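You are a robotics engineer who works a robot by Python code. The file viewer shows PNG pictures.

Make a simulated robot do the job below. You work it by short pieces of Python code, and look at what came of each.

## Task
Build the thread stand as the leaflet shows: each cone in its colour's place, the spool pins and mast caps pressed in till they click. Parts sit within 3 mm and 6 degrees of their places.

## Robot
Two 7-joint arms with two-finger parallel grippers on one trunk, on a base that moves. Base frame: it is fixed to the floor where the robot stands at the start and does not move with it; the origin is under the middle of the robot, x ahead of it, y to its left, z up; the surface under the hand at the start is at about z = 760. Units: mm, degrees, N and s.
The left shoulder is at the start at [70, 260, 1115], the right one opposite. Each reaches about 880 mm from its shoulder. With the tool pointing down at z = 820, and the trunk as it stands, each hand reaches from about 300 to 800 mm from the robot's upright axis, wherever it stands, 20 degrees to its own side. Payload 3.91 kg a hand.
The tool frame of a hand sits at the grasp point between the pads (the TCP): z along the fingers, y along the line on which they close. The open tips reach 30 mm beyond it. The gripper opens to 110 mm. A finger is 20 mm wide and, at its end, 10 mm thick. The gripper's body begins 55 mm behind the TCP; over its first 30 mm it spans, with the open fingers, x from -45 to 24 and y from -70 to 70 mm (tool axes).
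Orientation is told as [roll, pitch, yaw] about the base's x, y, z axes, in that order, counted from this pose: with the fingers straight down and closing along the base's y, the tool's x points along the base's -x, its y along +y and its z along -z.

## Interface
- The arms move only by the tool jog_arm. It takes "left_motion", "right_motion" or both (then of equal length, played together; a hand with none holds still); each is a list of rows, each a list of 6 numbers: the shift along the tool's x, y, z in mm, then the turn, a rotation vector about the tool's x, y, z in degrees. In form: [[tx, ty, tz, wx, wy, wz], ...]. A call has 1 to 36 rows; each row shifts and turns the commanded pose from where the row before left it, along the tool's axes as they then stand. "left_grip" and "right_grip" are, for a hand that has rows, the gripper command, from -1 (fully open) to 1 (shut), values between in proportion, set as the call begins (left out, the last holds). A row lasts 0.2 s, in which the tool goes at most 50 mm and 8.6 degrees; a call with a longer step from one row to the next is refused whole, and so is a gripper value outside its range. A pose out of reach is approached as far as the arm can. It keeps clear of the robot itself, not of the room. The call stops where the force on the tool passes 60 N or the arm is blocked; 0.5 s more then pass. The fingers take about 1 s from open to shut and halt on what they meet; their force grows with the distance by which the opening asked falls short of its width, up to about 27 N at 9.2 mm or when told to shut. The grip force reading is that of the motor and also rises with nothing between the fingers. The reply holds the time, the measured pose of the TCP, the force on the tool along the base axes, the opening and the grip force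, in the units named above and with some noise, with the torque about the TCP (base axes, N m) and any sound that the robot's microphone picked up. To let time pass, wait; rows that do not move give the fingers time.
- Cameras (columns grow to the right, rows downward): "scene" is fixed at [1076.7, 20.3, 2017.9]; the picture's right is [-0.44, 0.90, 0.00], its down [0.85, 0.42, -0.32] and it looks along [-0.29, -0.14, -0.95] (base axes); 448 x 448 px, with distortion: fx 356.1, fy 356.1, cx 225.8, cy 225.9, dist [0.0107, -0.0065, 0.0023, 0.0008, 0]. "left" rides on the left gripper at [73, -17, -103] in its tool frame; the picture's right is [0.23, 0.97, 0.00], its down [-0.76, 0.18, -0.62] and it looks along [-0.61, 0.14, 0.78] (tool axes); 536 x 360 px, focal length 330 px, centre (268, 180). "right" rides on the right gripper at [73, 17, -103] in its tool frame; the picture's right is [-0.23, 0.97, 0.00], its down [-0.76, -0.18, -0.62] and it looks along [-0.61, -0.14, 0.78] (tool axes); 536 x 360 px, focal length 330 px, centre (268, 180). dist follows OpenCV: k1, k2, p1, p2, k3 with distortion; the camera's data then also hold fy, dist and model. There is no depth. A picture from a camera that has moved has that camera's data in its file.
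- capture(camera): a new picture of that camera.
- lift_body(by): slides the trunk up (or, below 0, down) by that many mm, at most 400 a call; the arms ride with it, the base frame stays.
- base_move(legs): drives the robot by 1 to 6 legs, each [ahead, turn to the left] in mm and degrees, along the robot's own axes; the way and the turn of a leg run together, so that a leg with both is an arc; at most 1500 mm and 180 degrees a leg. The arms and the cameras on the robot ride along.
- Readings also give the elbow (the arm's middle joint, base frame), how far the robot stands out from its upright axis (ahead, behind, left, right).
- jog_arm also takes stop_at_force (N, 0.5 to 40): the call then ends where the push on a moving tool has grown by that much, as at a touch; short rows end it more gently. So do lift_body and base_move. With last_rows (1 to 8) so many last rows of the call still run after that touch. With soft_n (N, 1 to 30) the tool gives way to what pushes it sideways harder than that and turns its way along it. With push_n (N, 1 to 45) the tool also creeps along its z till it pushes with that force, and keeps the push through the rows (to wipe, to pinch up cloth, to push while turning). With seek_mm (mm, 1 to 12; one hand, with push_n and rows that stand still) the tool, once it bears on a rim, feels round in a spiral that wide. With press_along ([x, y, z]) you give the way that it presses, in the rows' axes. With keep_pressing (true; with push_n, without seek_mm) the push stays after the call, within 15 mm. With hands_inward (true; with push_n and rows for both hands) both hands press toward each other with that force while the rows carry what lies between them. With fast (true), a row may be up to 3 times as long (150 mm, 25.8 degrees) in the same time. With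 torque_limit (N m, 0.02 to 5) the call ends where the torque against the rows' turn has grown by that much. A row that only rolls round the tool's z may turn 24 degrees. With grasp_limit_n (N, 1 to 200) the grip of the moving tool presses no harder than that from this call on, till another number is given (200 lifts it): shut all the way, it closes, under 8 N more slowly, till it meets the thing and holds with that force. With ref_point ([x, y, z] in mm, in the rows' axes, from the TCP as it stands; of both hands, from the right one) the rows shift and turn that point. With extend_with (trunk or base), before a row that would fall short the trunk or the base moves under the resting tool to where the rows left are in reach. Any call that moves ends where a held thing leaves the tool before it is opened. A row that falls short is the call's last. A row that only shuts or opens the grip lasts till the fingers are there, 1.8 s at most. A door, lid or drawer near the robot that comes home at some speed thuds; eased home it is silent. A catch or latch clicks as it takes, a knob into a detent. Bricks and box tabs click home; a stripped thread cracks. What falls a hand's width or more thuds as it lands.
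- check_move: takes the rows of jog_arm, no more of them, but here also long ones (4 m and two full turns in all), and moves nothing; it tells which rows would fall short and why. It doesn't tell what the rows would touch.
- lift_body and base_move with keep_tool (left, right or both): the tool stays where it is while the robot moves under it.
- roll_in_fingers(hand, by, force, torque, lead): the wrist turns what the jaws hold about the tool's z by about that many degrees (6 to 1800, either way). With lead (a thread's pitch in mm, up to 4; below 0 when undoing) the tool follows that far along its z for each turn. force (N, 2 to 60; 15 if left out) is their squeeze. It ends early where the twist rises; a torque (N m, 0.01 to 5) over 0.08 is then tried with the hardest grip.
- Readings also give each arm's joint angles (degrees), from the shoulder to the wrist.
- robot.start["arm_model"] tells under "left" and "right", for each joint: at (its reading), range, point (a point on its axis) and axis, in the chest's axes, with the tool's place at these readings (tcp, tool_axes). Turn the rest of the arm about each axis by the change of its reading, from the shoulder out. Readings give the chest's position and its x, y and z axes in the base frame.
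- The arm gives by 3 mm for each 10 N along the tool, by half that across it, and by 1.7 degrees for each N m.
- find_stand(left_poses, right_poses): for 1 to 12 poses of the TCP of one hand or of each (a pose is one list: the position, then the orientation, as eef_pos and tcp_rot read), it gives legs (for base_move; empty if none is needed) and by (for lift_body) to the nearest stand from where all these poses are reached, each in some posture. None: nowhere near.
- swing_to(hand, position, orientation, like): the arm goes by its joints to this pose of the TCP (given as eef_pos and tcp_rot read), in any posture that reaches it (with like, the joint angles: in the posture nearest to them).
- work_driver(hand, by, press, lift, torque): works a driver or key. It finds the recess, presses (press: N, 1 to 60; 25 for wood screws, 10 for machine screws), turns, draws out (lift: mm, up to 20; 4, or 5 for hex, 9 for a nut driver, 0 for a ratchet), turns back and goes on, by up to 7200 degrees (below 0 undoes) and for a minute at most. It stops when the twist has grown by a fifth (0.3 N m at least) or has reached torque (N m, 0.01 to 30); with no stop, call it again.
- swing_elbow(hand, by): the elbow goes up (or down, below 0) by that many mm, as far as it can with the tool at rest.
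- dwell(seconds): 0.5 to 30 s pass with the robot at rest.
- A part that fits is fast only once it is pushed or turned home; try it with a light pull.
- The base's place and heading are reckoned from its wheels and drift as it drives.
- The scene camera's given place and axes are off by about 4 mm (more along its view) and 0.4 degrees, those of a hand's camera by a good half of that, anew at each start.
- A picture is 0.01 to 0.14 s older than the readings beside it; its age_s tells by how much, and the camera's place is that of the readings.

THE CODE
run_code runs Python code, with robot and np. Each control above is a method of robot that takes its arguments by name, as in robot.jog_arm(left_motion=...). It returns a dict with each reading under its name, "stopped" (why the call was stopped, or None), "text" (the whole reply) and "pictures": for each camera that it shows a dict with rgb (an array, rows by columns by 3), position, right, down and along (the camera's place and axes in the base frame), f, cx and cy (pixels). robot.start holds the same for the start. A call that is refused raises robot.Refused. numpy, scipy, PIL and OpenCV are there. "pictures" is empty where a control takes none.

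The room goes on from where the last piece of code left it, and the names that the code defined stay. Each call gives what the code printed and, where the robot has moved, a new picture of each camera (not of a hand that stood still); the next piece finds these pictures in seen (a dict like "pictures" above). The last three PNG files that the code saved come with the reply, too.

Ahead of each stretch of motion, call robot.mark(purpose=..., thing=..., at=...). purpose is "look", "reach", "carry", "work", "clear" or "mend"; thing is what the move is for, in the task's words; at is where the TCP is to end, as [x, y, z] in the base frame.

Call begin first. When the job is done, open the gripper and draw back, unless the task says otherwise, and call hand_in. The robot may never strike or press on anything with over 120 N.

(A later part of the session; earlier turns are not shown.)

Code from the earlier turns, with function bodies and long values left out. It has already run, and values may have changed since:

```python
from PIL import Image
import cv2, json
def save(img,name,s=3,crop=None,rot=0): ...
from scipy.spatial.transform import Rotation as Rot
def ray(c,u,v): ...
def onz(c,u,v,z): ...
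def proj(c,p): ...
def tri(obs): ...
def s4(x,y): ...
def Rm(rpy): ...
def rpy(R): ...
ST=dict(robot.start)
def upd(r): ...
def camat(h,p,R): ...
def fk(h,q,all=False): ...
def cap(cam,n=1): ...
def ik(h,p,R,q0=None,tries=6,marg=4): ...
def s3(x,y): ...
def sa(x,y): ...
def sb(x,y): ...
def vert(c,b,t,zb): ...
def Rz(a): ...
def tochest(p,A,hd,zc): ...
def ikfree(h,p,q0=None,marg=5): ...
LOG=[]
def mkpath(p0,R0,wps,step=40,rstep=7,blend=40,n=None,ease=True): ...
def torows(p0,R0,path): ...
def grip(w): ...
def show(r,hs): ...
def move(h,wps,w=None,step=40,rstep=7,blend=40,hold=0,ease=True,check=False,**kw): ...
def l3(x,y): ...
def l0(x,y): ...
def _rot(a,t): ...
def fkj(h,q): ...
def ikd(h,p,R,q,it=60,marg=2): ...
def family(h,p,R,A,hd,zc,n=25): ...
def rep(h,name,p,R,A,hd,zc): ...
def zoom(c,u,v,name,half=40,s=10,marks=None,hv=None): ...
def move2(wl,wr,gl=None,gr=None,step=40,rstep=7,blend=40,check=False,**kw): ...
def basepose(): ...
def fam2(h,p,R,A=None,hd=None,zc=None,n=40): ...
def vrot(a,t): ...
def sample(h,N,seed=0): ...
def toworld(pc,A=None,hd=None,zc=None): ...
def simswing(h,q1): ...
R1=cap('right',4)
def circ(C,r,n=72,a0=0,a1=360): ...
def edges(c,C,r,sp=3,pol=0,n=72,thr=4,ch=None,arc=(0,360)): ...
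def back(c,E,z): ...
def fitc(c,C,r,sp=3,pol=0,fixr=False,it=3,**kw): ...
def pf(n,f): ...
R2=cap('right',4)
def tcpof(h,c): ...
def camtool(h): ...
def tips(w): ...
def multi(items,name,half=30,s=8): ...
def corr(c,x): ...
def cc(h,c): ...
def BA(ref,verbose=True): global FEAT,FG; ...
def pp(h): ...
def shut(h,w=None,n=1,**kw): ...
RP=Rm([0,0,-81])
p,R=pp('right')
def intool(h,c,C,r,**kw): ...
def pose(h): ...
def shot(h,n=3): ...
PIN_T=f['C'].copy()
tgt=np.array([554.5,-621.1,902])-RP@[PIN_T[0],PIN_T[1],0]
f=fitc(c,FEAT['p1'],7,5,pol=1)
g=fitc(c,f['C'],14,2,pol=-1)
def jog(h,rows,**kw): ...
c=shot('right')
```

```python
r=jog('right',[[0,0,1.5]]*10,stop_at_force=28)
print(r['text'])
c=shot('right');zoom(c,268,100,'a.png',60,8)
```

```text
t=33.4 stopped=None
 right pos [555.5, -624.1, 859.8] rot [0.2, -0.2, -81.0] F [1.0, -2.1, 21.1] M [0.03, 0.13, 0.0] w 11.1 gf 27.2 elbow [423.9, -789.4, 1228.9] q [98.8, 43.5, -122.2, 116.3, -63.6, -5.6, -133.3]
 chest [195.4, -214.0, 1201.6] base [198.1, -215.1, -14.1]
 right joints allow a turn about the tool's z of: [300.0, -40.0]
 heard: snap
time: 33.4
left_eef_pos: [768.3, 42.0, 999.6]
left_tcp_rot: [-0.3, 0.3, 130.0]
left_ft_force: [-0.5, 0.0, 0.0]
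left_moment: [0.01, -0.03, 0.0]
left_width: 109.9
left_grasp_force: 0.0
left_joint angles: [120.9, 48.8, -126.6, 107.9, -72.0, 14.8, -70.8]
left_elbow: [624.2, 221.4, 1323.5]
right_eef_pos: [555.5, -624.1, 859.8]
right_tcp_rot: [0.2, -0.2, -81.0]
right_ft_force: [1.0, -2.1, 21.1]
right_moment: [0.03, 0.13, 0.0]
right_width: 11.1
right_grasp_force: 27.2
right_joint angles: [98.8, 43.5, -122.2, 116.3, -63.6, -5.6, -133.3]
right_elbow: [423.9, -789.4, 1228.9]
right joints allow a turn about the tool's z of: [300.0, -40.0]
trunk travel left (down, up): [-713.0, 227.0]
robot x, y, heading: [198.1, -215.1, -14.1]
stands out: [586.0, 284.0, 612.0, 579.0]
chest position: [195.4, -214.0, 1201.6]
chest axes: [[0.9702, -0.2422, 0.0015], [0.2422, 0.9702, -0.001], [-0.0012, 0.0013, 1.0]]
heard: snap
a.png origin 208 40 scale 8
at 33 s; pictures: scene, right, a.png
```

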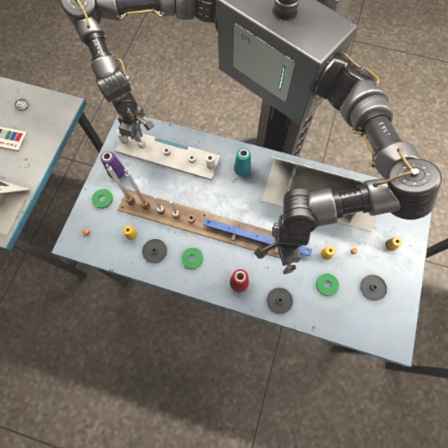

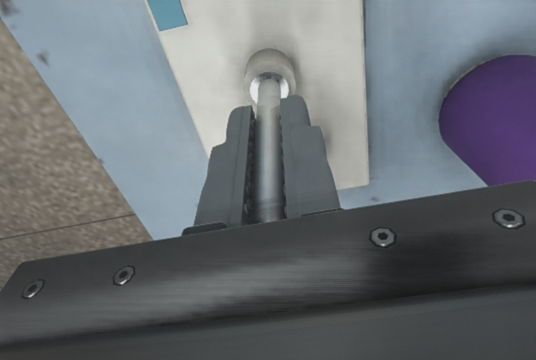

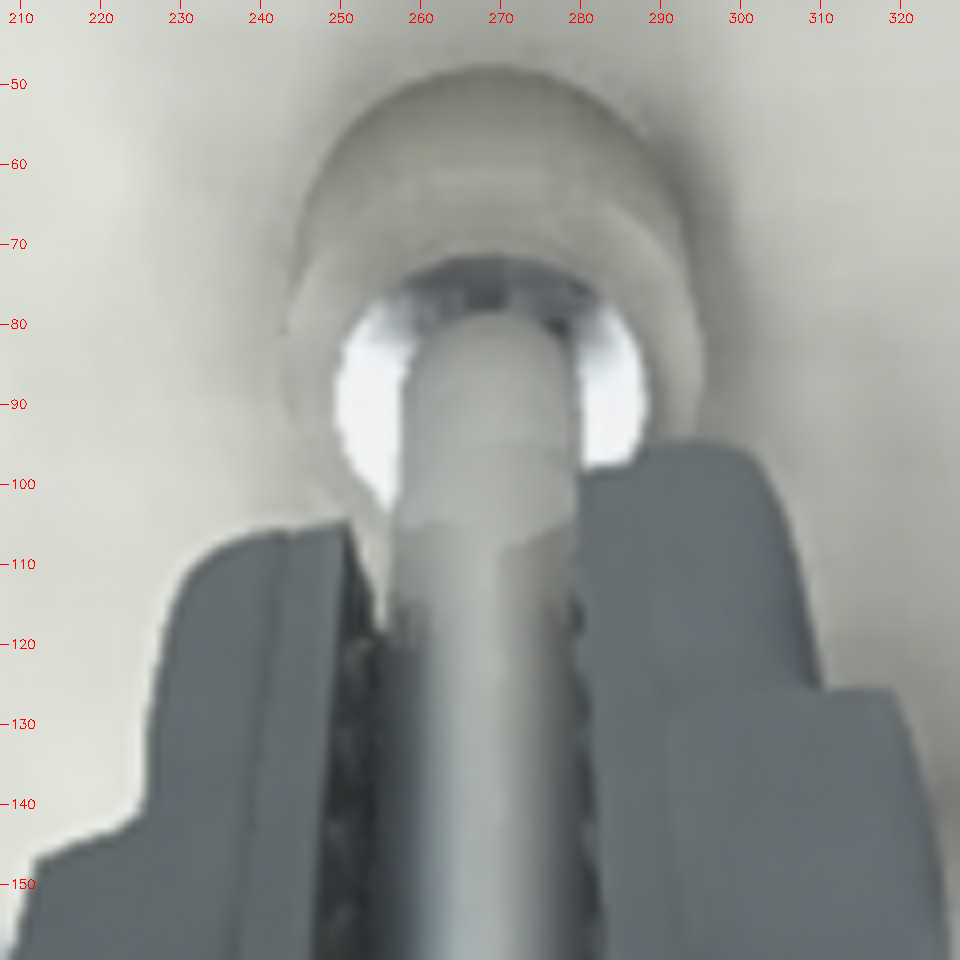

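```python
r=jog('right',[[0,0,-4],[0,0,-3.5],[0,0,-1.5],[0,0,-1],[0,0,0],[0,0,0]])
c2=shot('right')
for k in (c,c2):
    ct=cc('right',camtool('right'));ct['rgb']=k['rgb']
    pf('socket foot',fitc(ct,[1,0,86],14,4,arc=(-70,70),fixr=True));pf('collar',fitc(ct,[1.3,0,61.5],10,2,pol=-1))
```

```text
t=34.7 stopped=None
 right pos [555.8, -624.3, 859.8] rot [0.0, -0.1, -81.0] F [-0.6, -0.1, -2.9] M [0.07, -0.02, 0.01] w 11.1 gf 27.3 elbow [426.5, -789.9, 1233.8] q [98.9, 43.5, -122.1, 116.6, -63.8, -5.4, -133.0]
 chest [197.4, -216.2, 1203.1] base [198.1, -215.1, -14.1]
 right joints allow a turn about the tool's z of: [300.0, -40.0]
socket foot [ 1.4  -0.13 86.  ] r 14.00 n 72 mad 0.05 [268.64  72.46]
collar [ 1.28 -0.12 61.5 ] r 10.12 n 44 mad 0.09 [268.82  89.88]
socket foot [ 1.38 -0.11 86.  ] r 14.00 n 72 mad 0.06 [268.69  72.49]
collar [ 1.32 -0.08 61.5 ] r 10.10 n 44 mad 0.09 [268.88  89.8 ]
at 35 s; pictures: scene
```

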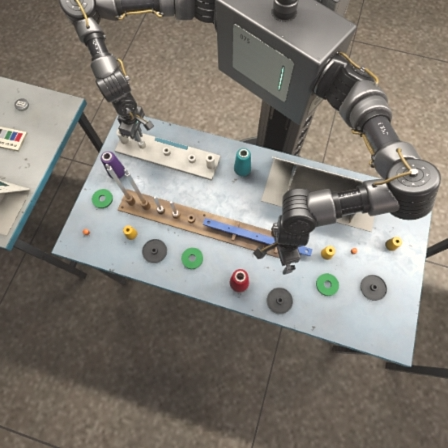

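```python
def zoom(c,u,v,name,half=40,s=10,marks=None,hv=None):
    hv=hv or half;u0=int(max(0,round(u-half)));v0=int(max(0,round(v-hv)))
    img=c['rgb'][v0:v0+2*hv,u0:u0+2*half]
    im=cv2.resize(img,None,fx=s,fy=s,interpolation=cv2.INTER_CUBIC).copy()
    st=10 if half<=80 else 20
    for x in range((u0//st+1)*st,u0+img.shape[1],st):
        X=int((x-u0+.5)*s);cv2.line(im,(X,0),(X,8),(255,0,0),1);cv2.putText(im,str(x),(X-12,22),0,.42,(255,0,0),1)
    for y in range((v0//st+1)*st,v0+img.shape[0],st):
        Y=int((y-v0+.5)*s);cv2.line(im,(0,Y),(8,Y),(255,0,0),1);cv2.putText(im,str(y),(10,Y+4),0,.42,(255,0,0),1)
    for m in (marks or []):
        m=np.atleast_2d(m)
        for x,y in m: cv2.circle(im,(int(round((x-u0+.5)*s)),int(round((y-v0+.5)*s))),1 if len(m)>3 else 3,(255,0,255),-1)
    Image.fromarray(im).save(name)
p,R=pp('right');PINS={'p1':p+R@[1.35,-.1,64.5]};print(PINS)
robot.mark(purpose='clear',thing='spool pin',at=[p[0],p[1],950])
r=shut('right',40)
robot.mark(purpose='reach',thing='spool pin',at=[749.5,-361,852])
r=move('right',[([p[0],p[1],965],RP),([630,-385,960],RP),([749.5,-361,935],RP)],blend=22)
c=shot('right');R5=c
f=fitc(c,[749.5,-361,790],10,5,pol=-1);pf('collar',f);t=fitc(c,[*f['C'][:2],893],3,4,pol=-1);pf('top',t);print(c['p'])
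zoom(c,268,100,'a.png',80,6,marks=[f['E'],t['E']])
```

```text
right at [ 555.37 -623.94  860.  ] [  0.01  -0.01 -81.01]
{'p1': array([ 555.06, -622.63,  795.49])}
t=35.5 stopped=None
 right pos [555.0, -625.8, 861.8] rot [0.0, -0.1, -81.0] F [-0.4, 0.4, -0.2] M [-0.01, 0.0, -0.01] w 40.3 gf 0.0 elbow [426.5, -789.9, 1233.8] q [99.0, 43.5, -122.1, 116.6, -63.9, -5.2, -133.1]
 chest [197.2, -216.1, 1203.3] base [198.1, -215.1, -14.1]
 right joints allow a turn about the tool's z of: [300.0, -40.0]
t=38.6 stopped=None
 right pos [747.6, -360.2, 932.1] rot [-0.1, 0.0, -81.0] F [0.2, -0.3, -0.1] M [0.0, -0.03, -0.03] w 40.3 gf 0.1 elbow [574.9, -514.1, 1269.6] q [102.0, -5.2, -116.2, 70.9, -67.8, 20.2, -125.8]
 chest [197.1, -216.2, 1203.2] base [198.1, -215.1, -14.1]
 right joints allow a turn about the tool's z of: [300.0, -60.0]
collar [ 749.41 -359.95  790.  ] r 10.15 n 56 mad 0.05 [272.55  45.29]
top [ 749.38 -360.14  893.  ] r 3.02 n 66 mad 0.05 [274.32 111.6 ]
[ 747.36 -359.86  932.51]
at 39 s; pictures: scene, right, a.png
```

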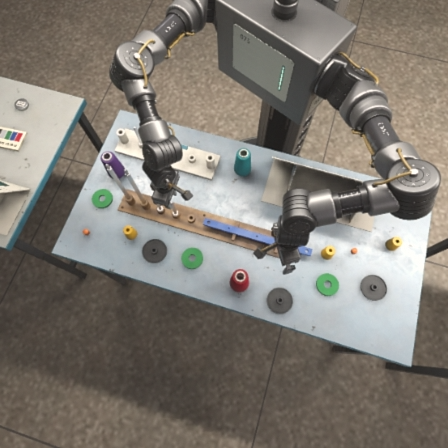

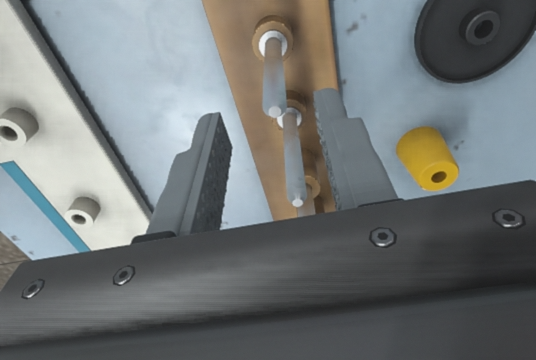

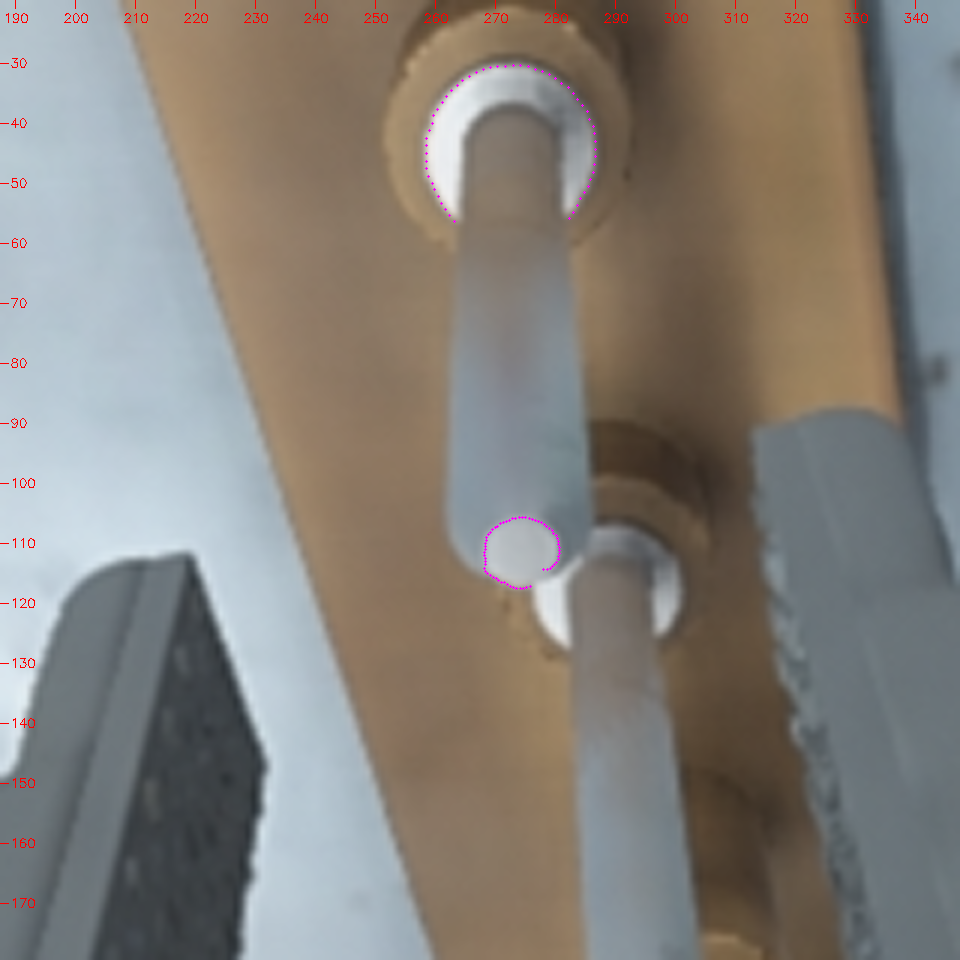

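```python
r=move('right',[([748.9,-359.7,905],RP),([748.8,-359.6,853],RP)],step=30,blend=10)
r=shut('right');p,R=pp('right')
c=cap('right',3);f=intool('right',c,[1,0,p[2]-790],10,sp=5,pol=-1);pf('collar in tool',f);PIN_T=f['C'].copy()
assert 9<ST['right_width']<13
robot.mark(purpose='carry',thing='spool pin',at=[539.3,-518.6,860])
tgt=np.array([539.0,-518.0,901])-RP@[PIN_T[0],PIN_T[1],0]
r=move('right',[(p+[0,0,62],RP),([640,-385,925],RP),([555,-500,915],RP),(tgt,RP)],blend=25,step=35)
c=shot('right');R6=c
f=intool('right',c,PIN_T,10,sp=3,pol=-1);pf('collar in tool',f)
g=fitc(c,[539.3,-518.3,795.5],14,5,pol=-1,arc=(0,200));pf('outer',g);f=fitc(c,g['C'],7,2,pol=1,arc=(0,200));pf('hole',f)
print('hole in tool',c['R'].T@(f['C']-c['p']),c['R'].T@(g['C']-c['p']),c['p'],rpy(c['R']))
zoom(c,268,80,'a.png',60,8,marks=[f['E'],g['E']])
```

```text
t=39.9 stopped=None
 right pos [751.2, -359.1, 854.0] rot [0.4, -0.3, -81.0] F [-0.4, 0.0, -0.3] M [0.03, 0.0, -0.03] w 40.3 gf 0.1 elbow [581.1, -500.5, 1210.6] q [93.8, -7.4, -120.6, 65.3, -62.7, 15.5, -127.5]
 chest [197.2, -215.7, 1203.2] base [198.1, -215.1, -14.1]
 right joints allow a turn about the tool's z of: [310.0, -60.0]
t=40.7 stopped=None
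 right pos [750.1, -359.3, 852.1] rot [0.0, -0.2, -81.0] F [-2.4, 0.0, 0.5] M [0.02, 0.2, -0.01] w 11.3 gf 27.4 elbow [584.4, -501.4, 1211.9] q [93.8, -7.5, -120.7, 65.1, -62.9, 15.8, -127.5]
 chest [196.9, -216.0, 1203.2] base [198.0, -215.1, -14.1]
 right joints allow a turn about the tool's z of: [310.0, -60.0]
right at [ 749.8  -358.76  852.57] [  0.05  -0.22 -81.01]
collar in tool [-1.05 -0.16 62.57] r 10.09 n 49 mad 0.06 [269.71  93.14]
t=43.4 stopped=None
 right pos [538.2, -517.4, 900.4] rot [0.2, 0.2, -80.9] F [-0.1, 0.0, -1.0] M [0.02, 0.02, -0.01] w 11.3 gf 27.0 elbow [490.1, -726.6, 1262.1] q [102.2, 29.9, -117.6, 128.7, -66.3, -4.9, -107.9]
 chest [197.1, -215.6, 1203.2] base [198.1, -215.1, -14.1]
 right joints allow a turn about the tool's z of: [280.0, -60.0]
collar in tool [-1.23 -0.05 62.57] r 9.97 n 30 mad 0.07 [269.99  93.4 ]
outer [ 538.03 -518.93  795.5 ] r 13.96 n 55 mad 0.06 [269.21  67.6 ]
hole [ 538.1  -519.73  795.5 ] r 7.55 n 72 mad 0.18 [269.4   68.85]
hole in tool [ -3.26  -0.66 104.65] [ -2.45  -0.6  104.65] [ 537.98 -516.83  900.16] [  0.18   0.2  -80.87]
at 43 s; pictures: scene, right, a.png
```

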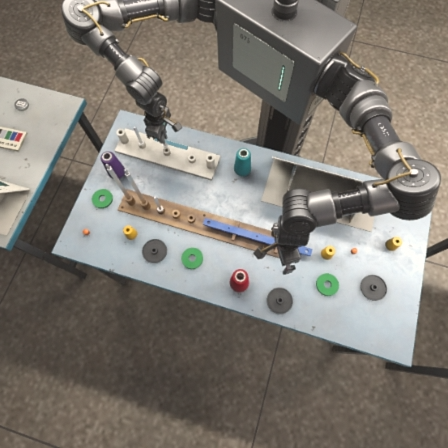

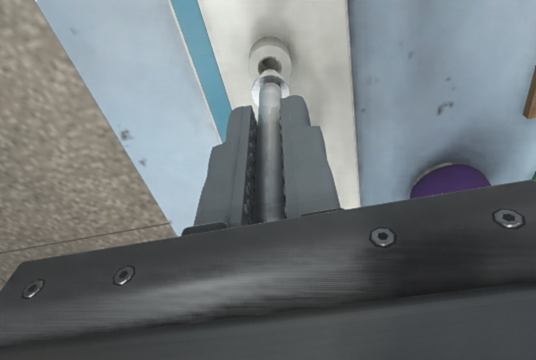

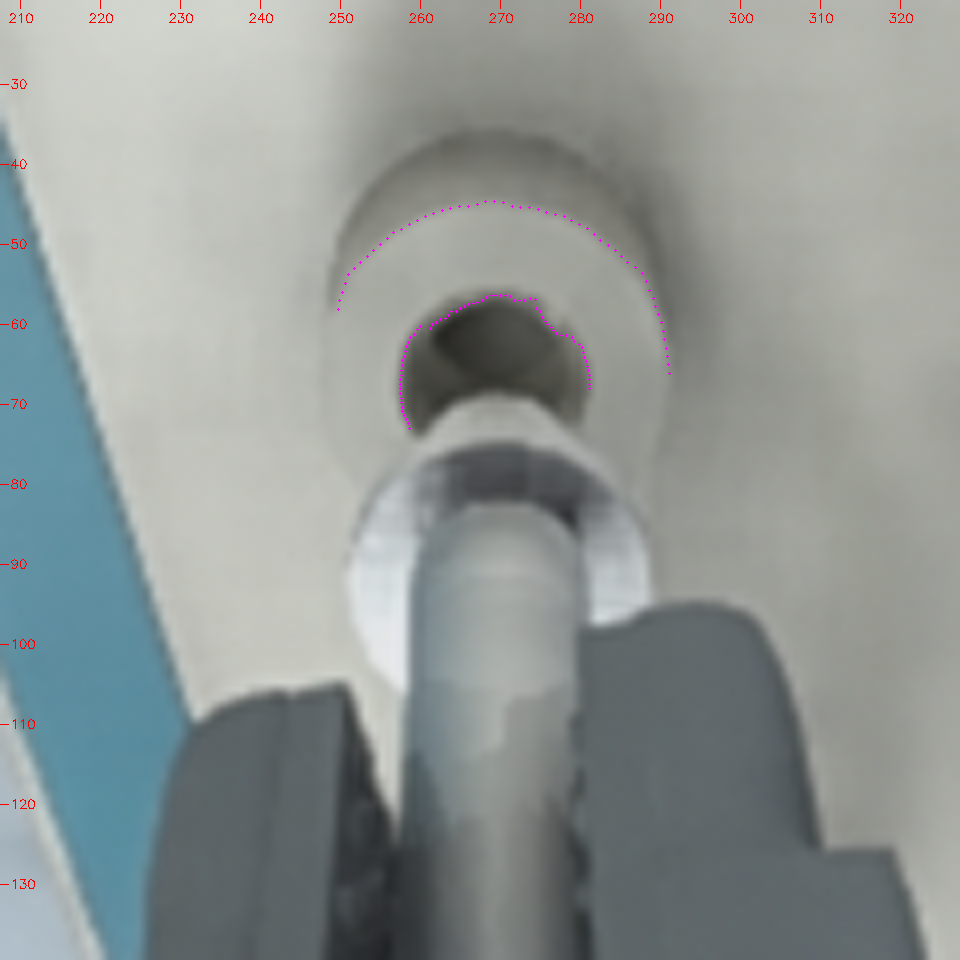

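```python
robot.mark(purpose='work',thing='spool pin',at=[538,-518,861])
r=jog('right',[[-.9,-.6,5],[-.3,-.3,5]]+[[0,0,5]]*5+[[0,0,1.5]]*9,stop_at_force=26)
```

```text
t=46.7 stopped=None
 right pos [538.3, -518.5, 861.0] rot [0.3, 0.1, -80.9] F [-2.3, 0.8, 22.0] M [-0.11, 0.14, 0.0] w 11.3 gf 26.9 elbow [492.1, -727.1, 1229.8] q [96.5, 29.7, -119.1, 125.2, -65.0, -10.0, -111.3]
 chest [196.2, -213.7, 1203.9] base [198.1, -215.1, -14.1]
 right joints allow a turn about the tool's z of: [280.0, -60.0]
 heard: snap
at 47 s; pictures: scene, right
```

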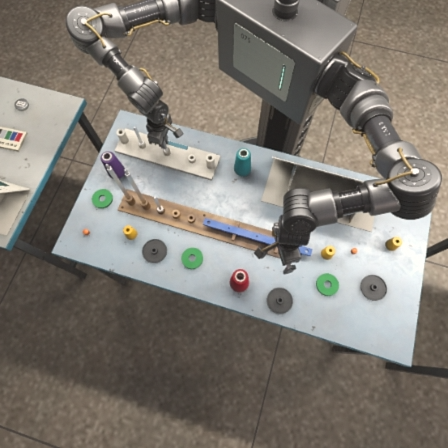

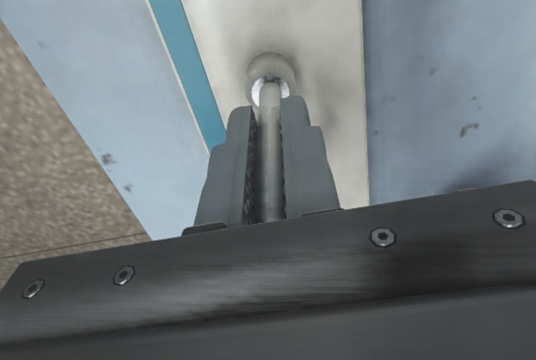

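```python
r=jog('right',[[0,0,-4],[0,0,-4],[0,0,-1.5],[0,0,-1],[0,0,0],[0,0,0]])
p,R=pp('right');PINS['p2']=p+R@[-1.15,-.1,65.5];print(PINS)
assert ST['right_ft_force'][2]<-1.5 and p[2]<863
robot.mark(purpose='clear',thing='spool pin',at=[p[0],p[1],950])
r=shut('right',40)
RL=RP@Rot.from_euler('y',-20,degrees=True).as_matrix()
g1=np.array([759.3,-419.2,863]);hv=g1-RL[:,2]*70
robot.mark(purpose='reach',thing='spool pin',at=g1.tolist())
wp=[([p[0],p[1],965],RP),([640,-385,960],RL),(hv,RL)]
r=move('right',wp+[(g1,RL),(g1+[0,0,50],RL),([522.6,-414.9,915],RL),([522.6,-414.9,865],RL)],check=True)
assert r['every row is in reach']
r=move('right',wp,blend=22)
c=shot('right');R7=c
f=fitc(c,[759.3,-419.2,790],10,5,pol=-1);pf('collar',f);t=fitc(c,[*f['C'][:2],893],3,4,pol=-1);pf('top',t);print(c['p'])
zoom(c,268,100,'a.png',80,6,marks=[f['E'],t['E']])
```

```text
t=48.0 stopped=None
 right pos [540.0, -519.5, 861.8] rot [0.4, 0.5, -80.9] F [1.9, 3.8, -5.5] M [0.18, -0.04, 0.0] w 11.3 gf 26.5 elbow [493.6, -729.2, 1226.8] q [96.6, 30.1, -118.9, 125.6, -64.9, -10.0, -111.3]
 chest [198.1, -215.2, 1203.4] base [198.1, -215.1, -14.1]
 right joints allow a turn about the tool's z of: [280.0, -60.0]
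right at [ 539.   -519.1   861.97] [  0.36   0.56 -80.85]
{'p1': array([ 555.06, -622.63,  795.49]), 'p2': array([ 539.39, -519.56,  796.47])}
t=49.2 stopped=None
 right pos [537.6, -520.4, 861.2] rot [0.4, 0.5, -80.9] F [0.5, -0.4, 0.2] M [0.01, 0.02, 0.0] w 40.3 gf 0.0 elbow [488.8, -727.3, 1227.9] q [96.5, 30.2, -119.0, 125.7, -64.9, -10.0, -111.3]
 chest [197.8, -215.2, 1203.6] base [198.1, -215.1, -14.1]
 right joints allow a turn about the tool's z of: [280.0, -60.0]
20 every row is in reach
Traceback (most recent call last):
  File "code31", line 12, in <module>
    assert r['every row is in reach']
           ~^^^^^^^^^^^^^^^^^^^^^^^^^
AssertionError
at 49 s; pictures: scene, right
```

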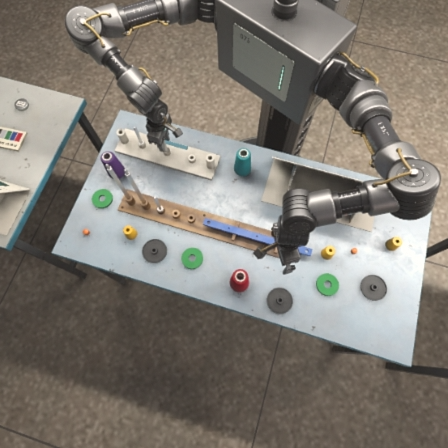

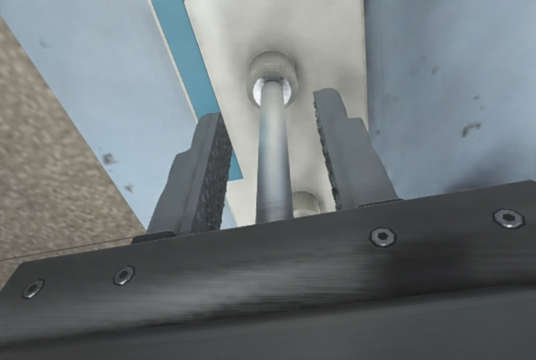

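```python
def ok(r): return 'every row is in reach' in r['text']
r=move('right',wp,blend=22)
c=shot('right');R7=c
f=fitc(c,[759.3,-419.2,790],10,5,pol=-1);pf('collar',f);t=fitc(c,[*f['C'][:2],893],3,4,pol=-1);pf('top',t);print(c['p'])
zoom(c,268,100,'a.png',80,6,marks=[f['E'],t['E']])
```

```text
t=51.9 stopped=None
 right pos [756.4, -395.3, 928.4] rot [-0.2, -20.4, -81.2] F [0.1, -0.2, -0.4] M [0.01, 0.03, -0.02] w 40.3 gf 0.0 elbow [570.4, -438.3, 1282.1] q [106.2, -17.4, -133.5, 66.9, -69.3, 22.6, -122.0]
 chest [196.9, -215.3, 1204.0] base [198.1, -215.1, -14.1]
 right joints allow a turn about the tool's z of: [300.0, -60.0]
collar [ 759.94 -420.74  790.  ] r 10.17 n 36 mad 0.06 [261.16  11.05]
top [ 759.92 -420.89  893.  ] r 3.06 n 64 mad 0.07 [274.34 130.  ]
[ 756.4  -394.48  928.99]
at 52 s; pictures: scene, right, a.png
```

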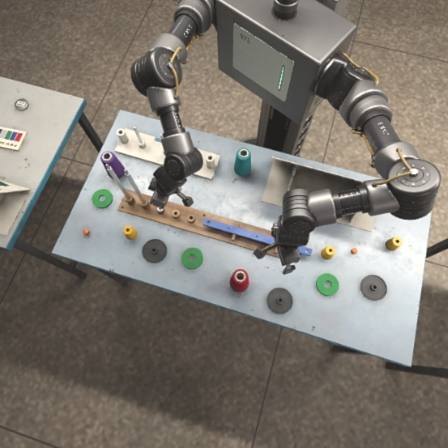

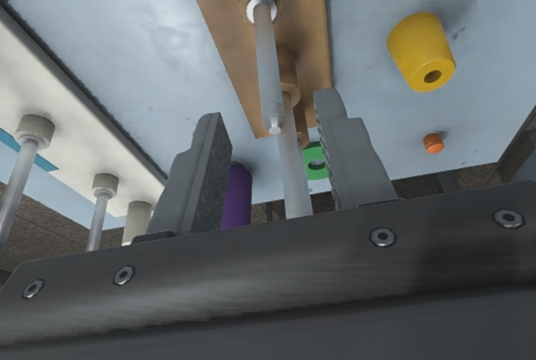

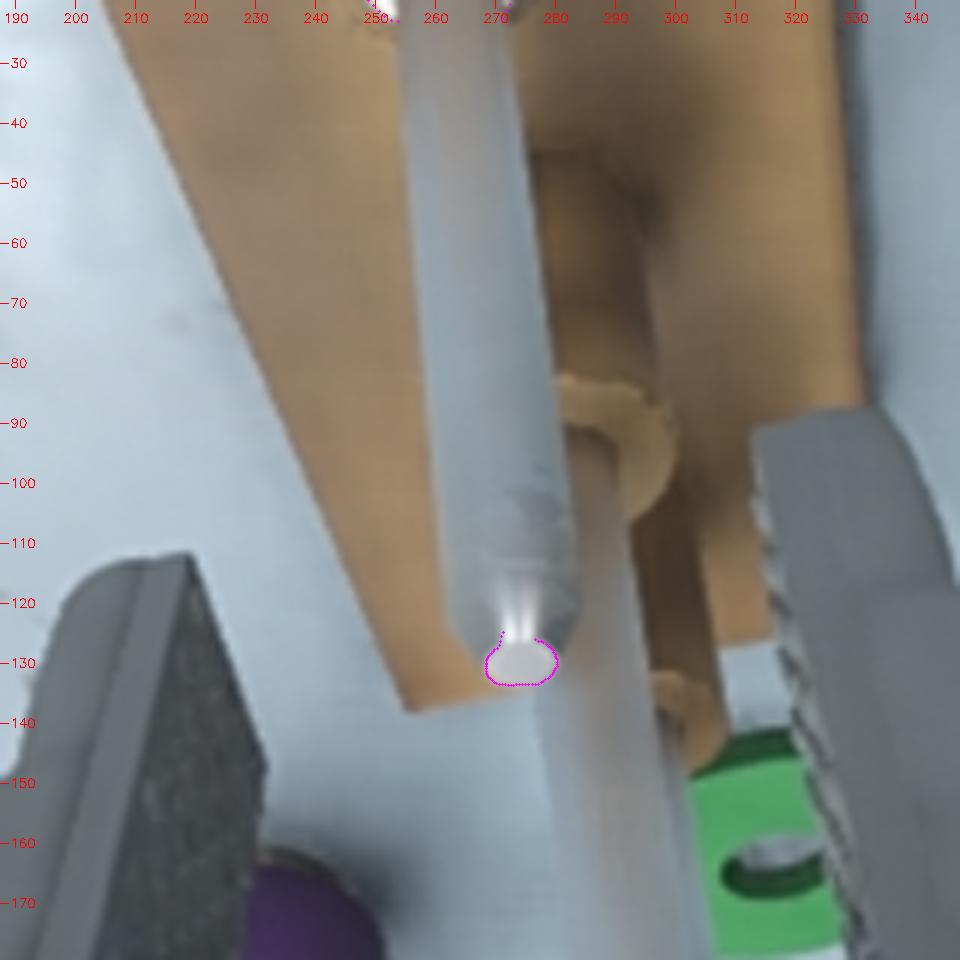

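```python
r=move('right',[([759.3,-420.2,854],RL)],step=25)
r=shut('right');c=shot('right');p,R=c['p'],c['R']
f=fitc(c,[759.9,-420.7,790],10,6,pol=-1);pf('collar',f);OFF=f['C']-p;print(OFF,rpy(R))
assert 9<ST['right_width']<13
robot.mark(purpose='carry',thing='spool pin',at=[522.6,-414.9,862])
tgt=np.array([523,-415+14,795.5+23+12])-OFF
r=move('right',[(p+[0,0,55],RL),([680,-395,915],RL),(tgt,RL)],blend=20,step=35)
c=shot('right');R8=c
f=fitc(c,c['p']+OFF,10,4,pol=-1);pf('collar',f)
g=fitc(c,[523,-415,795.5],14,5,pol=-1);pf('outer',g);f2=fitc(c,g['C'],7,2,pol=1);pf('hole',f2)
print(c['p'],rpy(c['R']))
zoom(c,268,50,'a.png',60,8,marks=[f['E'],g['E'],f2['E']])
```

```text
t=53.5 stopped=None
 right pos [760.0, -421.3, 854.8] rot [-0.1, -20.4, -81.2] F [-0.2, 0.4, -0.5] M [-0.03, -0.01, 0.02] w 40.3 gf 0.1 elbow [579.5, -460.4, 1216.7] q [94.9, -14.3, -131.2, 60.1, -71.3, 12.3, -127.9]
 chest [196.9, -215.1, 1202.2] base [198.1, -215.1, -14.1]
 right joints allow a turn about the tool's z of: [310.0, -50.0]
t=54.2 stopped=None
 right pos [760.4, -421.8, 854.4] rot [0.0, -20.1, -81.2] F [-0.5, -0.1, 0.6] M [0.0, 0.01, -0.03] w 11.1 gf 27.0 elbow [581.6, -463.7, 1213.9] q [94.9, -14.0, -131.1, 60.2, -71.1, 12.3, -127.9]
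 chest [197.1, -215.3, 1202.2] base [198.1, -215.1, -14.1]
 right joints allow a turn about the tool's z of: [310.0, -50.0]
collar [ 759.97 -420.85  790.  ] r 10.18 n 57 mad 0.06 [258.93  49.82]
[ -0.32   0.22 -64.88] [ -0.1  -20.1  -81.16]
t=56.6 stopped=None
 right pos [522.3, -402.8, 894.8] rot [0.3, -20.2, -80.7] F [-0.1, -0.1, -0.9] M [0.0, 0.0, 0.01] w 11.0 gf 27.2 elbow [575.4, -485.2, 1284.2] q [105.2, -9.0, -121.0, 126.3, -73.6, -0.6, -73.0]
 chest [197.0, -215.2, 1202.1] base [198.1, -215.1, -14.1]
 right joints allow a turn about the tool's z of: [240.0, -100.0]
collar [ 522.11 -402.36  830.25] r 10.17 n 39 mad 0.08 [259.02  49.86]
outer [ 522.93 -415.06  795.5 ] r 13.90 n 40 mad 0.06 [257.94  29.87]
hole [ 522.83 -414.41  795.5 ] r 7.69 n 28 mad 0.11 [257.68  28.86]
[ 522.03 -402.51  895.13] [  0.23 -20.18 -80.66]
at 57 s; pictures: scene, right, a.png
```

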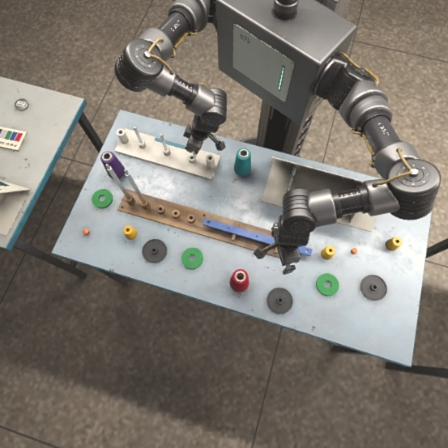

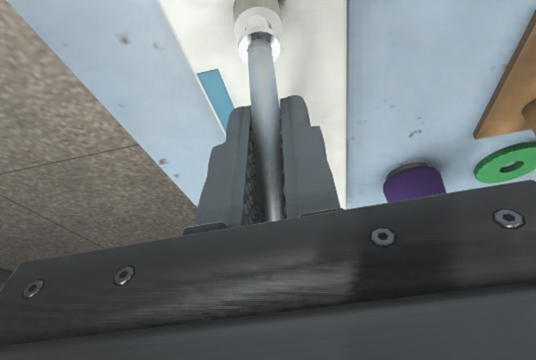

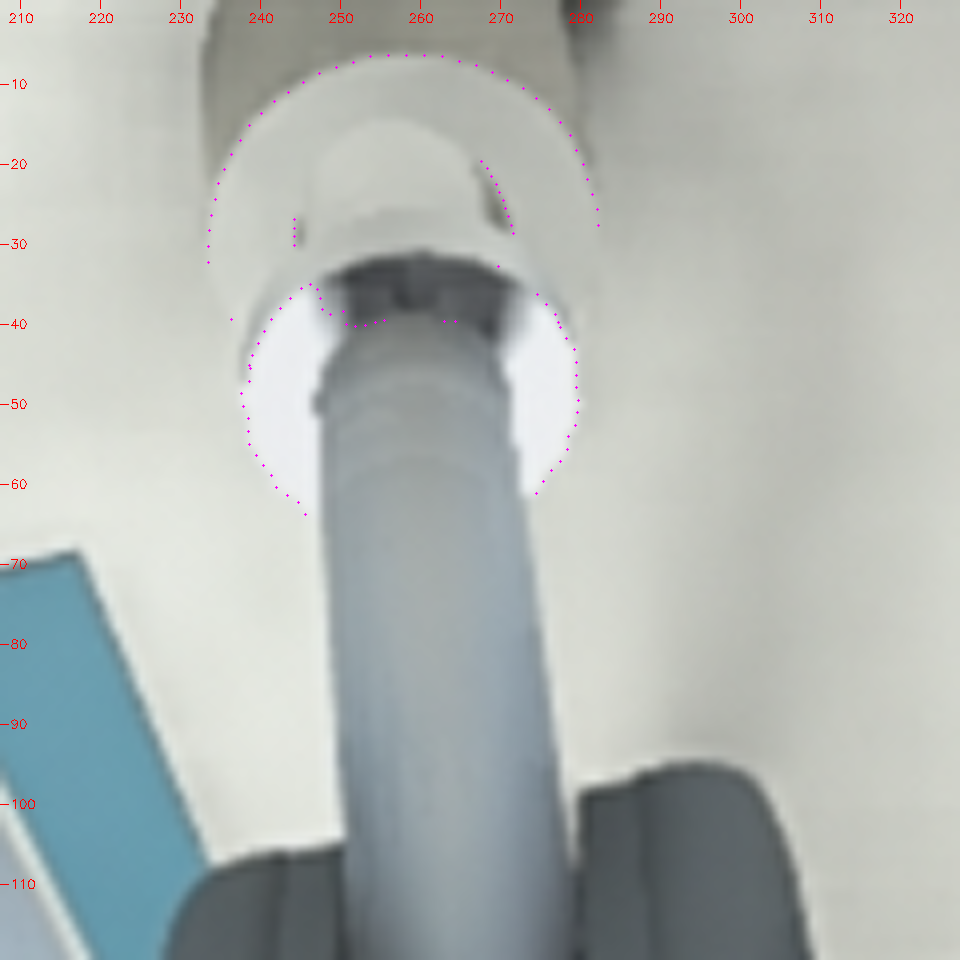

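```python
def wjog(h,ds,**kw):
    p,R=pose(h);return jog(h,[R.T@np.array(d,float) for d in ds],**kw)
robot.mark(purpose='work',thing='spool pin',at=[523,-415,863])
r=wjog('right',[[.2,-5,0],[.2,-4.5,-1.5],[.1,-3.1,-3.5]]+[[0,0,-4.5]]*5+[[0,0,-1.5]]*8,stop_at_force=26)
c=shot('right');zoom(c,268,50,'a.png',60,8)
```

```text
t=60.0 stopped=None
 right pos [523.7, -415.2, 862.5] rot [0.2, -20.8, -80.7] F [0.2, -3.9, 22.8] M [-0.12, 0.07, -0.02] w 11.0 gf 27.3 elbow [578.1, -496.5, 1252.5] q [100.6, -8.5, -125.0, 124.0, -73.7, -5.4, -74.8]
 chest [195.7, -215.0, 1203.1] base [198.1, -215.1, -14.1]
 right joints allow a turn about the tool's z of: [240.0, -90.0]
 heard: snap
at 60 s; pictures: scene, right, a.png
```

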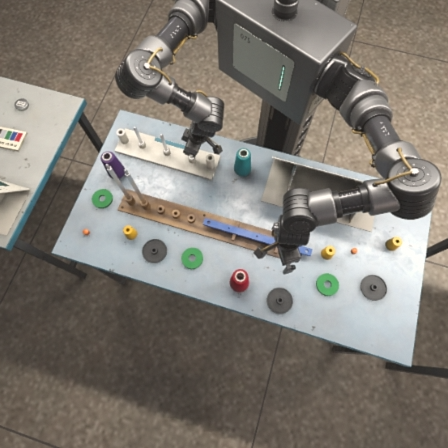

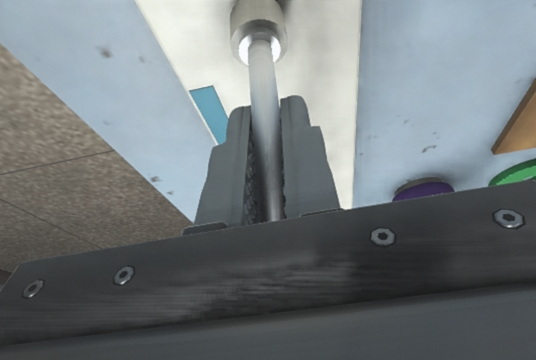

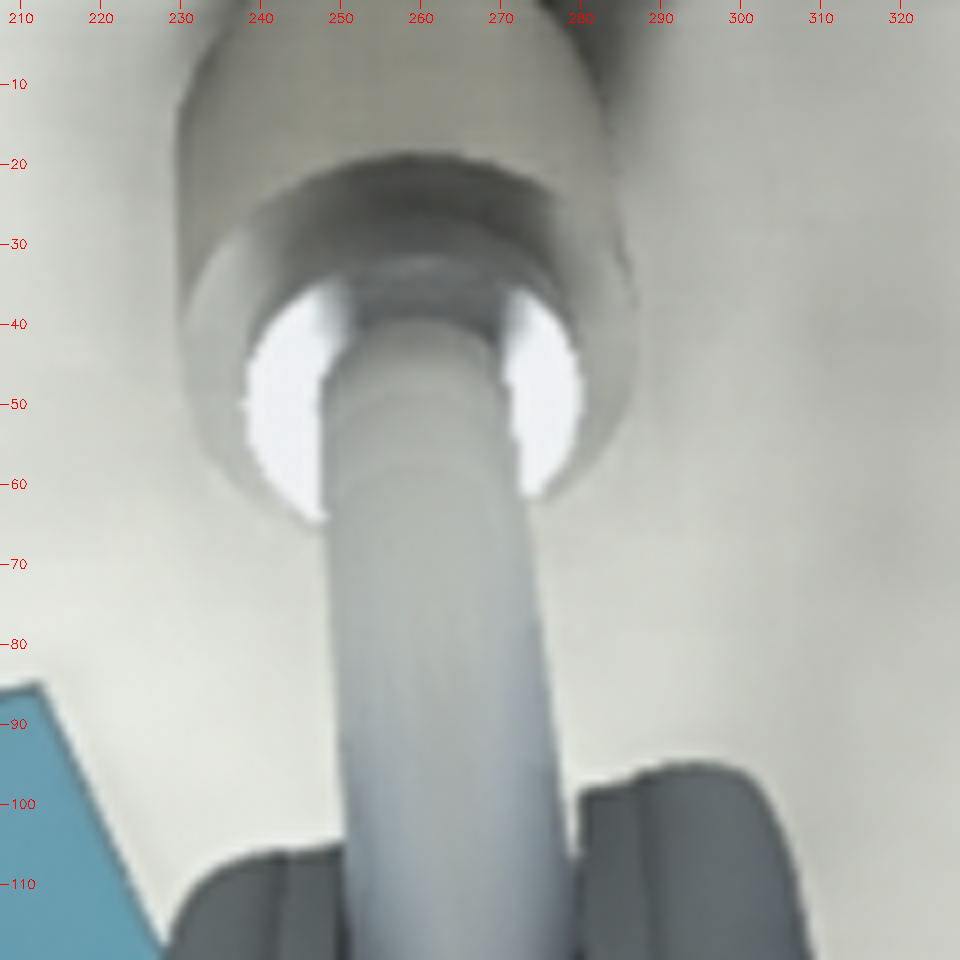

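```python
r=wjog('right',[[0,0,4],[0,0,3],[0,0,1.5],[0,0,1],[0,0,0],[0,0,0]])
c=shot('right');f=fitc(c,c['p']+OFF,10,4,pol=-1);pf('collar',f);PINS['p3']=f['C']-[0,0,3]
for nm,cv,uv in [('R1',R1,(429,171)),('R7',R7,(316,163))]:
    k=cv if 'raw' in cv else cc('right',cv);print(nm,onz(k,*uv,768))
f=fitc(R7,onz(R7,316,163,768),13,3,ch=[1,-1,0]);pf('felt1 hole',f)
print('cap1',onz(R7,434,145,775),'y1 top',onz(R7,432,76,815),onz(R5,439,177,815),tri([(R7,432,76),(R5,439,177)]))
f=fitc(R5,onz(R5,482,27,780),7,3);pf('disc1 hole',f)
k=cc('right',R2);f=fitc(k,onz(k,460,88,768),45,4);pf('disc1 rim',f)
zoom(k,460,90,'a.png',65,8,marks=[f['E']])
zoom(R5,430,160,'b.png',50,8)
```

```text
t=61.3 stopped=None
 right pos [523.4, -416.3, 862.3] rot [-0.2, -20.4, -80.6] F [-1.4, -2.3, -5.7] M [-0.14, 0.08, -0.03] w 11.0 gf 27.0 elbow [576.9, -494.4, 1255.1] q [100.7, -8.2, -124.8, 124.1, -73.5, -5.1, -75.1]
 chest [197.6, -215.8, 1203.2] base [198.1, -215.1, -14.1]
 right joints allow a turn about the tool's z of: [240.0, -90.0]
collar [ 522.77 -416.55  798.25] r 10.20 n 54 mad 0.05 [259.18  50.48]
R1 [ 809.85 -646.96  768.  ]
R7 [ 814.61 -643.92  768.  ]
felt1 hole [ 816.87 -646.56  768.  ] r 12.57 n 55 mad 0.10 [317.62 163.98]
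cap1 [ 953.92 -619.05  775.  ] y1 top [ 883.76 -469.86  815.  ] [ 884.35 -470.09  815.  ] (array([ 885.98, -472.65,  812.01]), [np.float64(0.2), np.float64(0.2)])
disc1 hole [ 902.7  -361.83  780.  ] r 6.34 n 72 mad 0.04 [483.2   28.91]
disc1 rim [ 904.81 -360.47  768.  ] r 46.73 n 61 mad 0.34 [459.28  92.49]
at 61 s; pictures: scene, a.png, b.png
```

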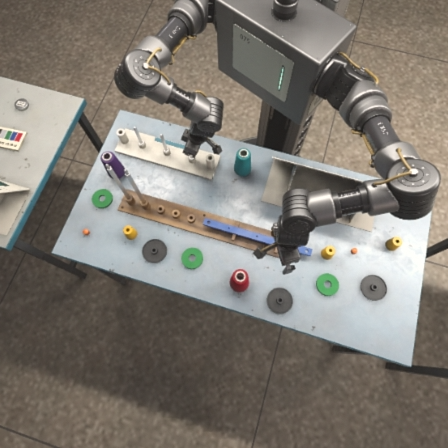

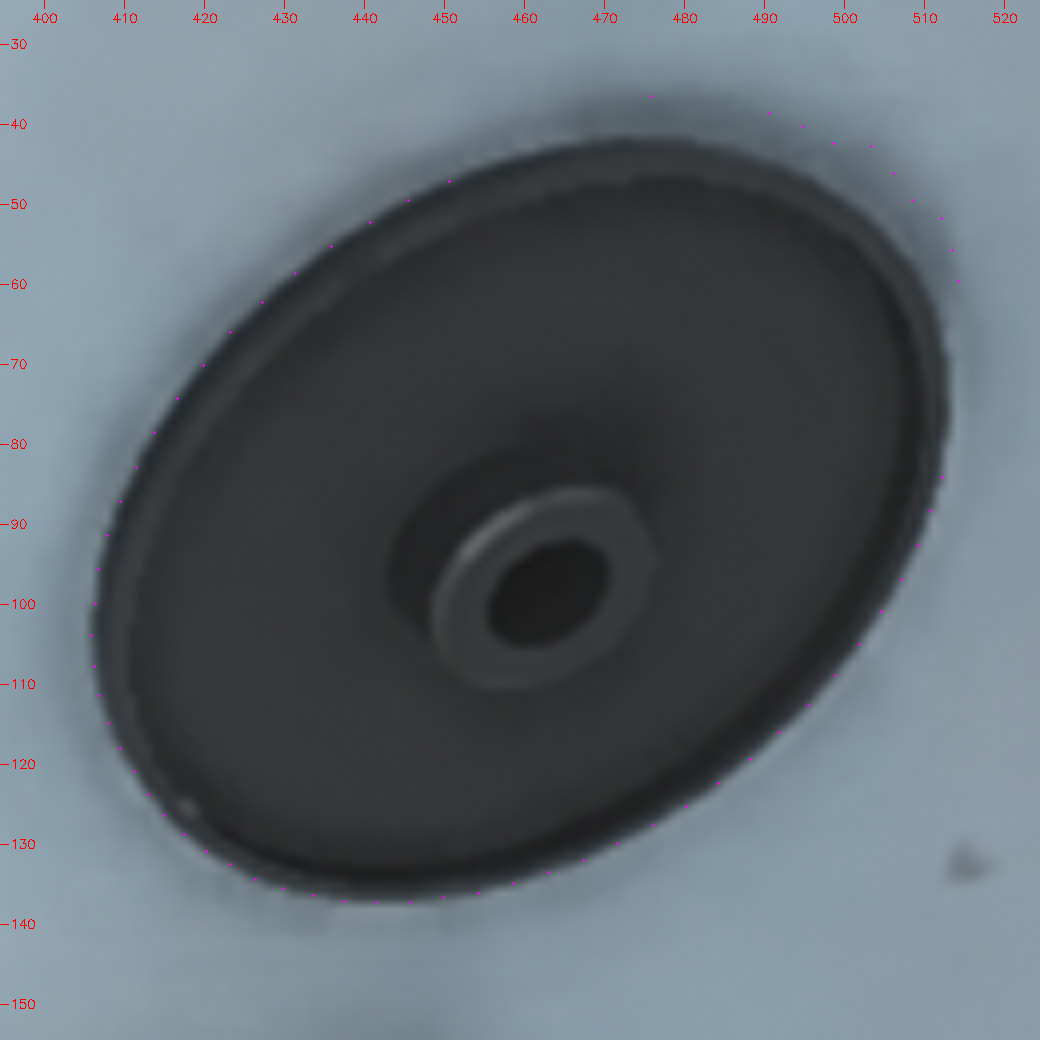

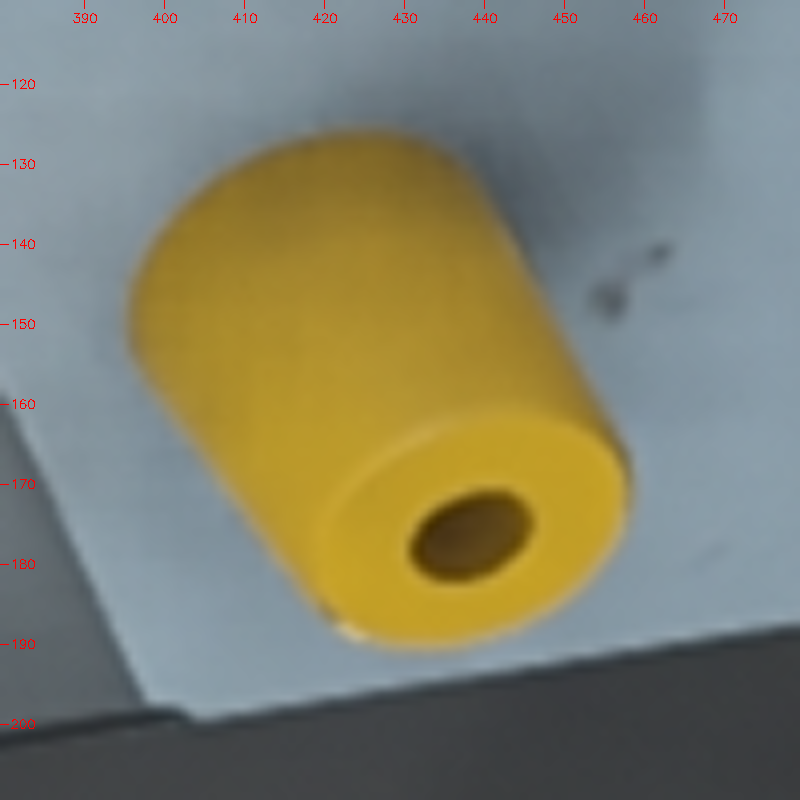

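```python
p,R=pose('right')
RF=Rm([0,0,115])
wp=[(p+[0,8,100],RL),([570,-540,975],Rm([0,0,220])),([690,-690,960],Rm([0,0,150])),([812,-660,945],RF),([815,-648,880],RF)]
r=move('right',wp+[([815,-647,790],RF)],check=True,rstep=8.3,blend=25);assert ok(r)
robot.mark(purpose='clear',thing='spool pin',at=[p[0],p[1]+8,965])
r=shut('right',45)
robot.mark(purpose='reach',thing='felt pad',at=[815,-647,792])
r=move('right',wp,w=102,rstep=8.3,blend=25)
c=shot('right');R9=c
f=fitc(c,[815,-647,768],39,6,ch=[1,-1,0],pol=1);pf('felt outer',f);g=fitc(c,f['C'],13,4,ch=[1,-1,0],pol=-1);pf('felt hole',g)
zoom(c,268,90,'a.png',90,6,marks=[f['E'],g['E']])
```

```text
28 right hand would fall short: row 27, 28 (row 27: joint 3 at its end (1 is at the shoulder); short by 10.0 mm and 0.0 degrees; another posture of the arm reaches the last pose; with extend_with the robot looks for a place from which the rows are in reach)
Traceback (most recent call last):
  File "code36", line 5, in <module>
    r=move('right',wp+[([815,-647,790],RF)],check=True,rstep=8.3,blend=25);assert ok(r)
                                                                                  ~~^^^
AssertionError
at 61 s; pictures: scene
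```

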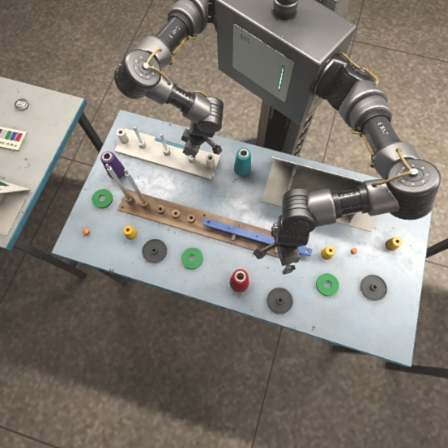

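```python
wp=[(p+[0,8,100],RL),([570,-540,975],Rm([0,0,220])),([690,-690,960],Rm([0,0,150])),([812,-660,945],RF),([815,-648,875],RF)]
r=move('right',wp+[([817,-647,845],RF)],check=True,rstep=8.3,blend=25);assert ok(r)
robot.mark(purpose='clear',thing='spool pin',at=[p[0],p[1]+8,965])
r=shut('right',45)
robot.mark(purpose='reach',thing='felt pad',at=[815,-647,792])
r=move('right',wp,w=102,rstep=8.3,blend=25)
c=shot('right');R9=c
f=fitc(c,[815,-647,768],39,6,ch=[1,-1,0],pol=1);pf('felt outer',f);g=fitc(c,f['C'],13,4,ch=[1,-1,0],pol=-1);pf('felt hole',g)
zoom(c,268,90,'a.png',90,6,marks=[f['E'],g['E']])
```

```text
26 every row is in reach
t=62.5 stopped=None
 right pos [523.8, -416.1, 862.2] rot [-0.2, -20.4, -80.5] F [0.0, 0.3, -0.8] M [0.0, -0.01, 0.04] w 45.3 gf 0.0 elbow [576.9, -494.4, 1255.1] q [100.7, -8.2, -124.8, 123.9, -73.5, -5.0, -75.3]
 chest [197.4, -215.3, 1203.3] base [198.1, -215.1, -14.1]
 right joints allow a turn about the tool's z of: [240.0, -90.0]
t=68.4 stopped=None
 right pos [813.5, -647.9, 877.2] rot [-0.6, -0.3, 114.9] F [-0.5, 0.5, -0.3] M [0.04, 0.0, 0.02] w 102.3 gf 0.1 elbow [566.2, -582.1, 1177.7] q [90.5, 4.0, -137.5, 26.7, -63.8, 41.8, -6.2]
 chest [196.9, -214.1, 1199.2] base [198.1, -215.1, -14.1]
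 right joints allow a turn about the tool's z of: [180.0, -180.0]
felt outer [ 816.23 -648.24  768.  ] r 38.70 n 58 mad 0.08 [266.4   57.99]
felt hole [ 816.25 -648.15  768.  ] r 12.96 n 72 mad 0.05 [266.34  58.13]
at 68 s; pictures: scene, right, a.png
```

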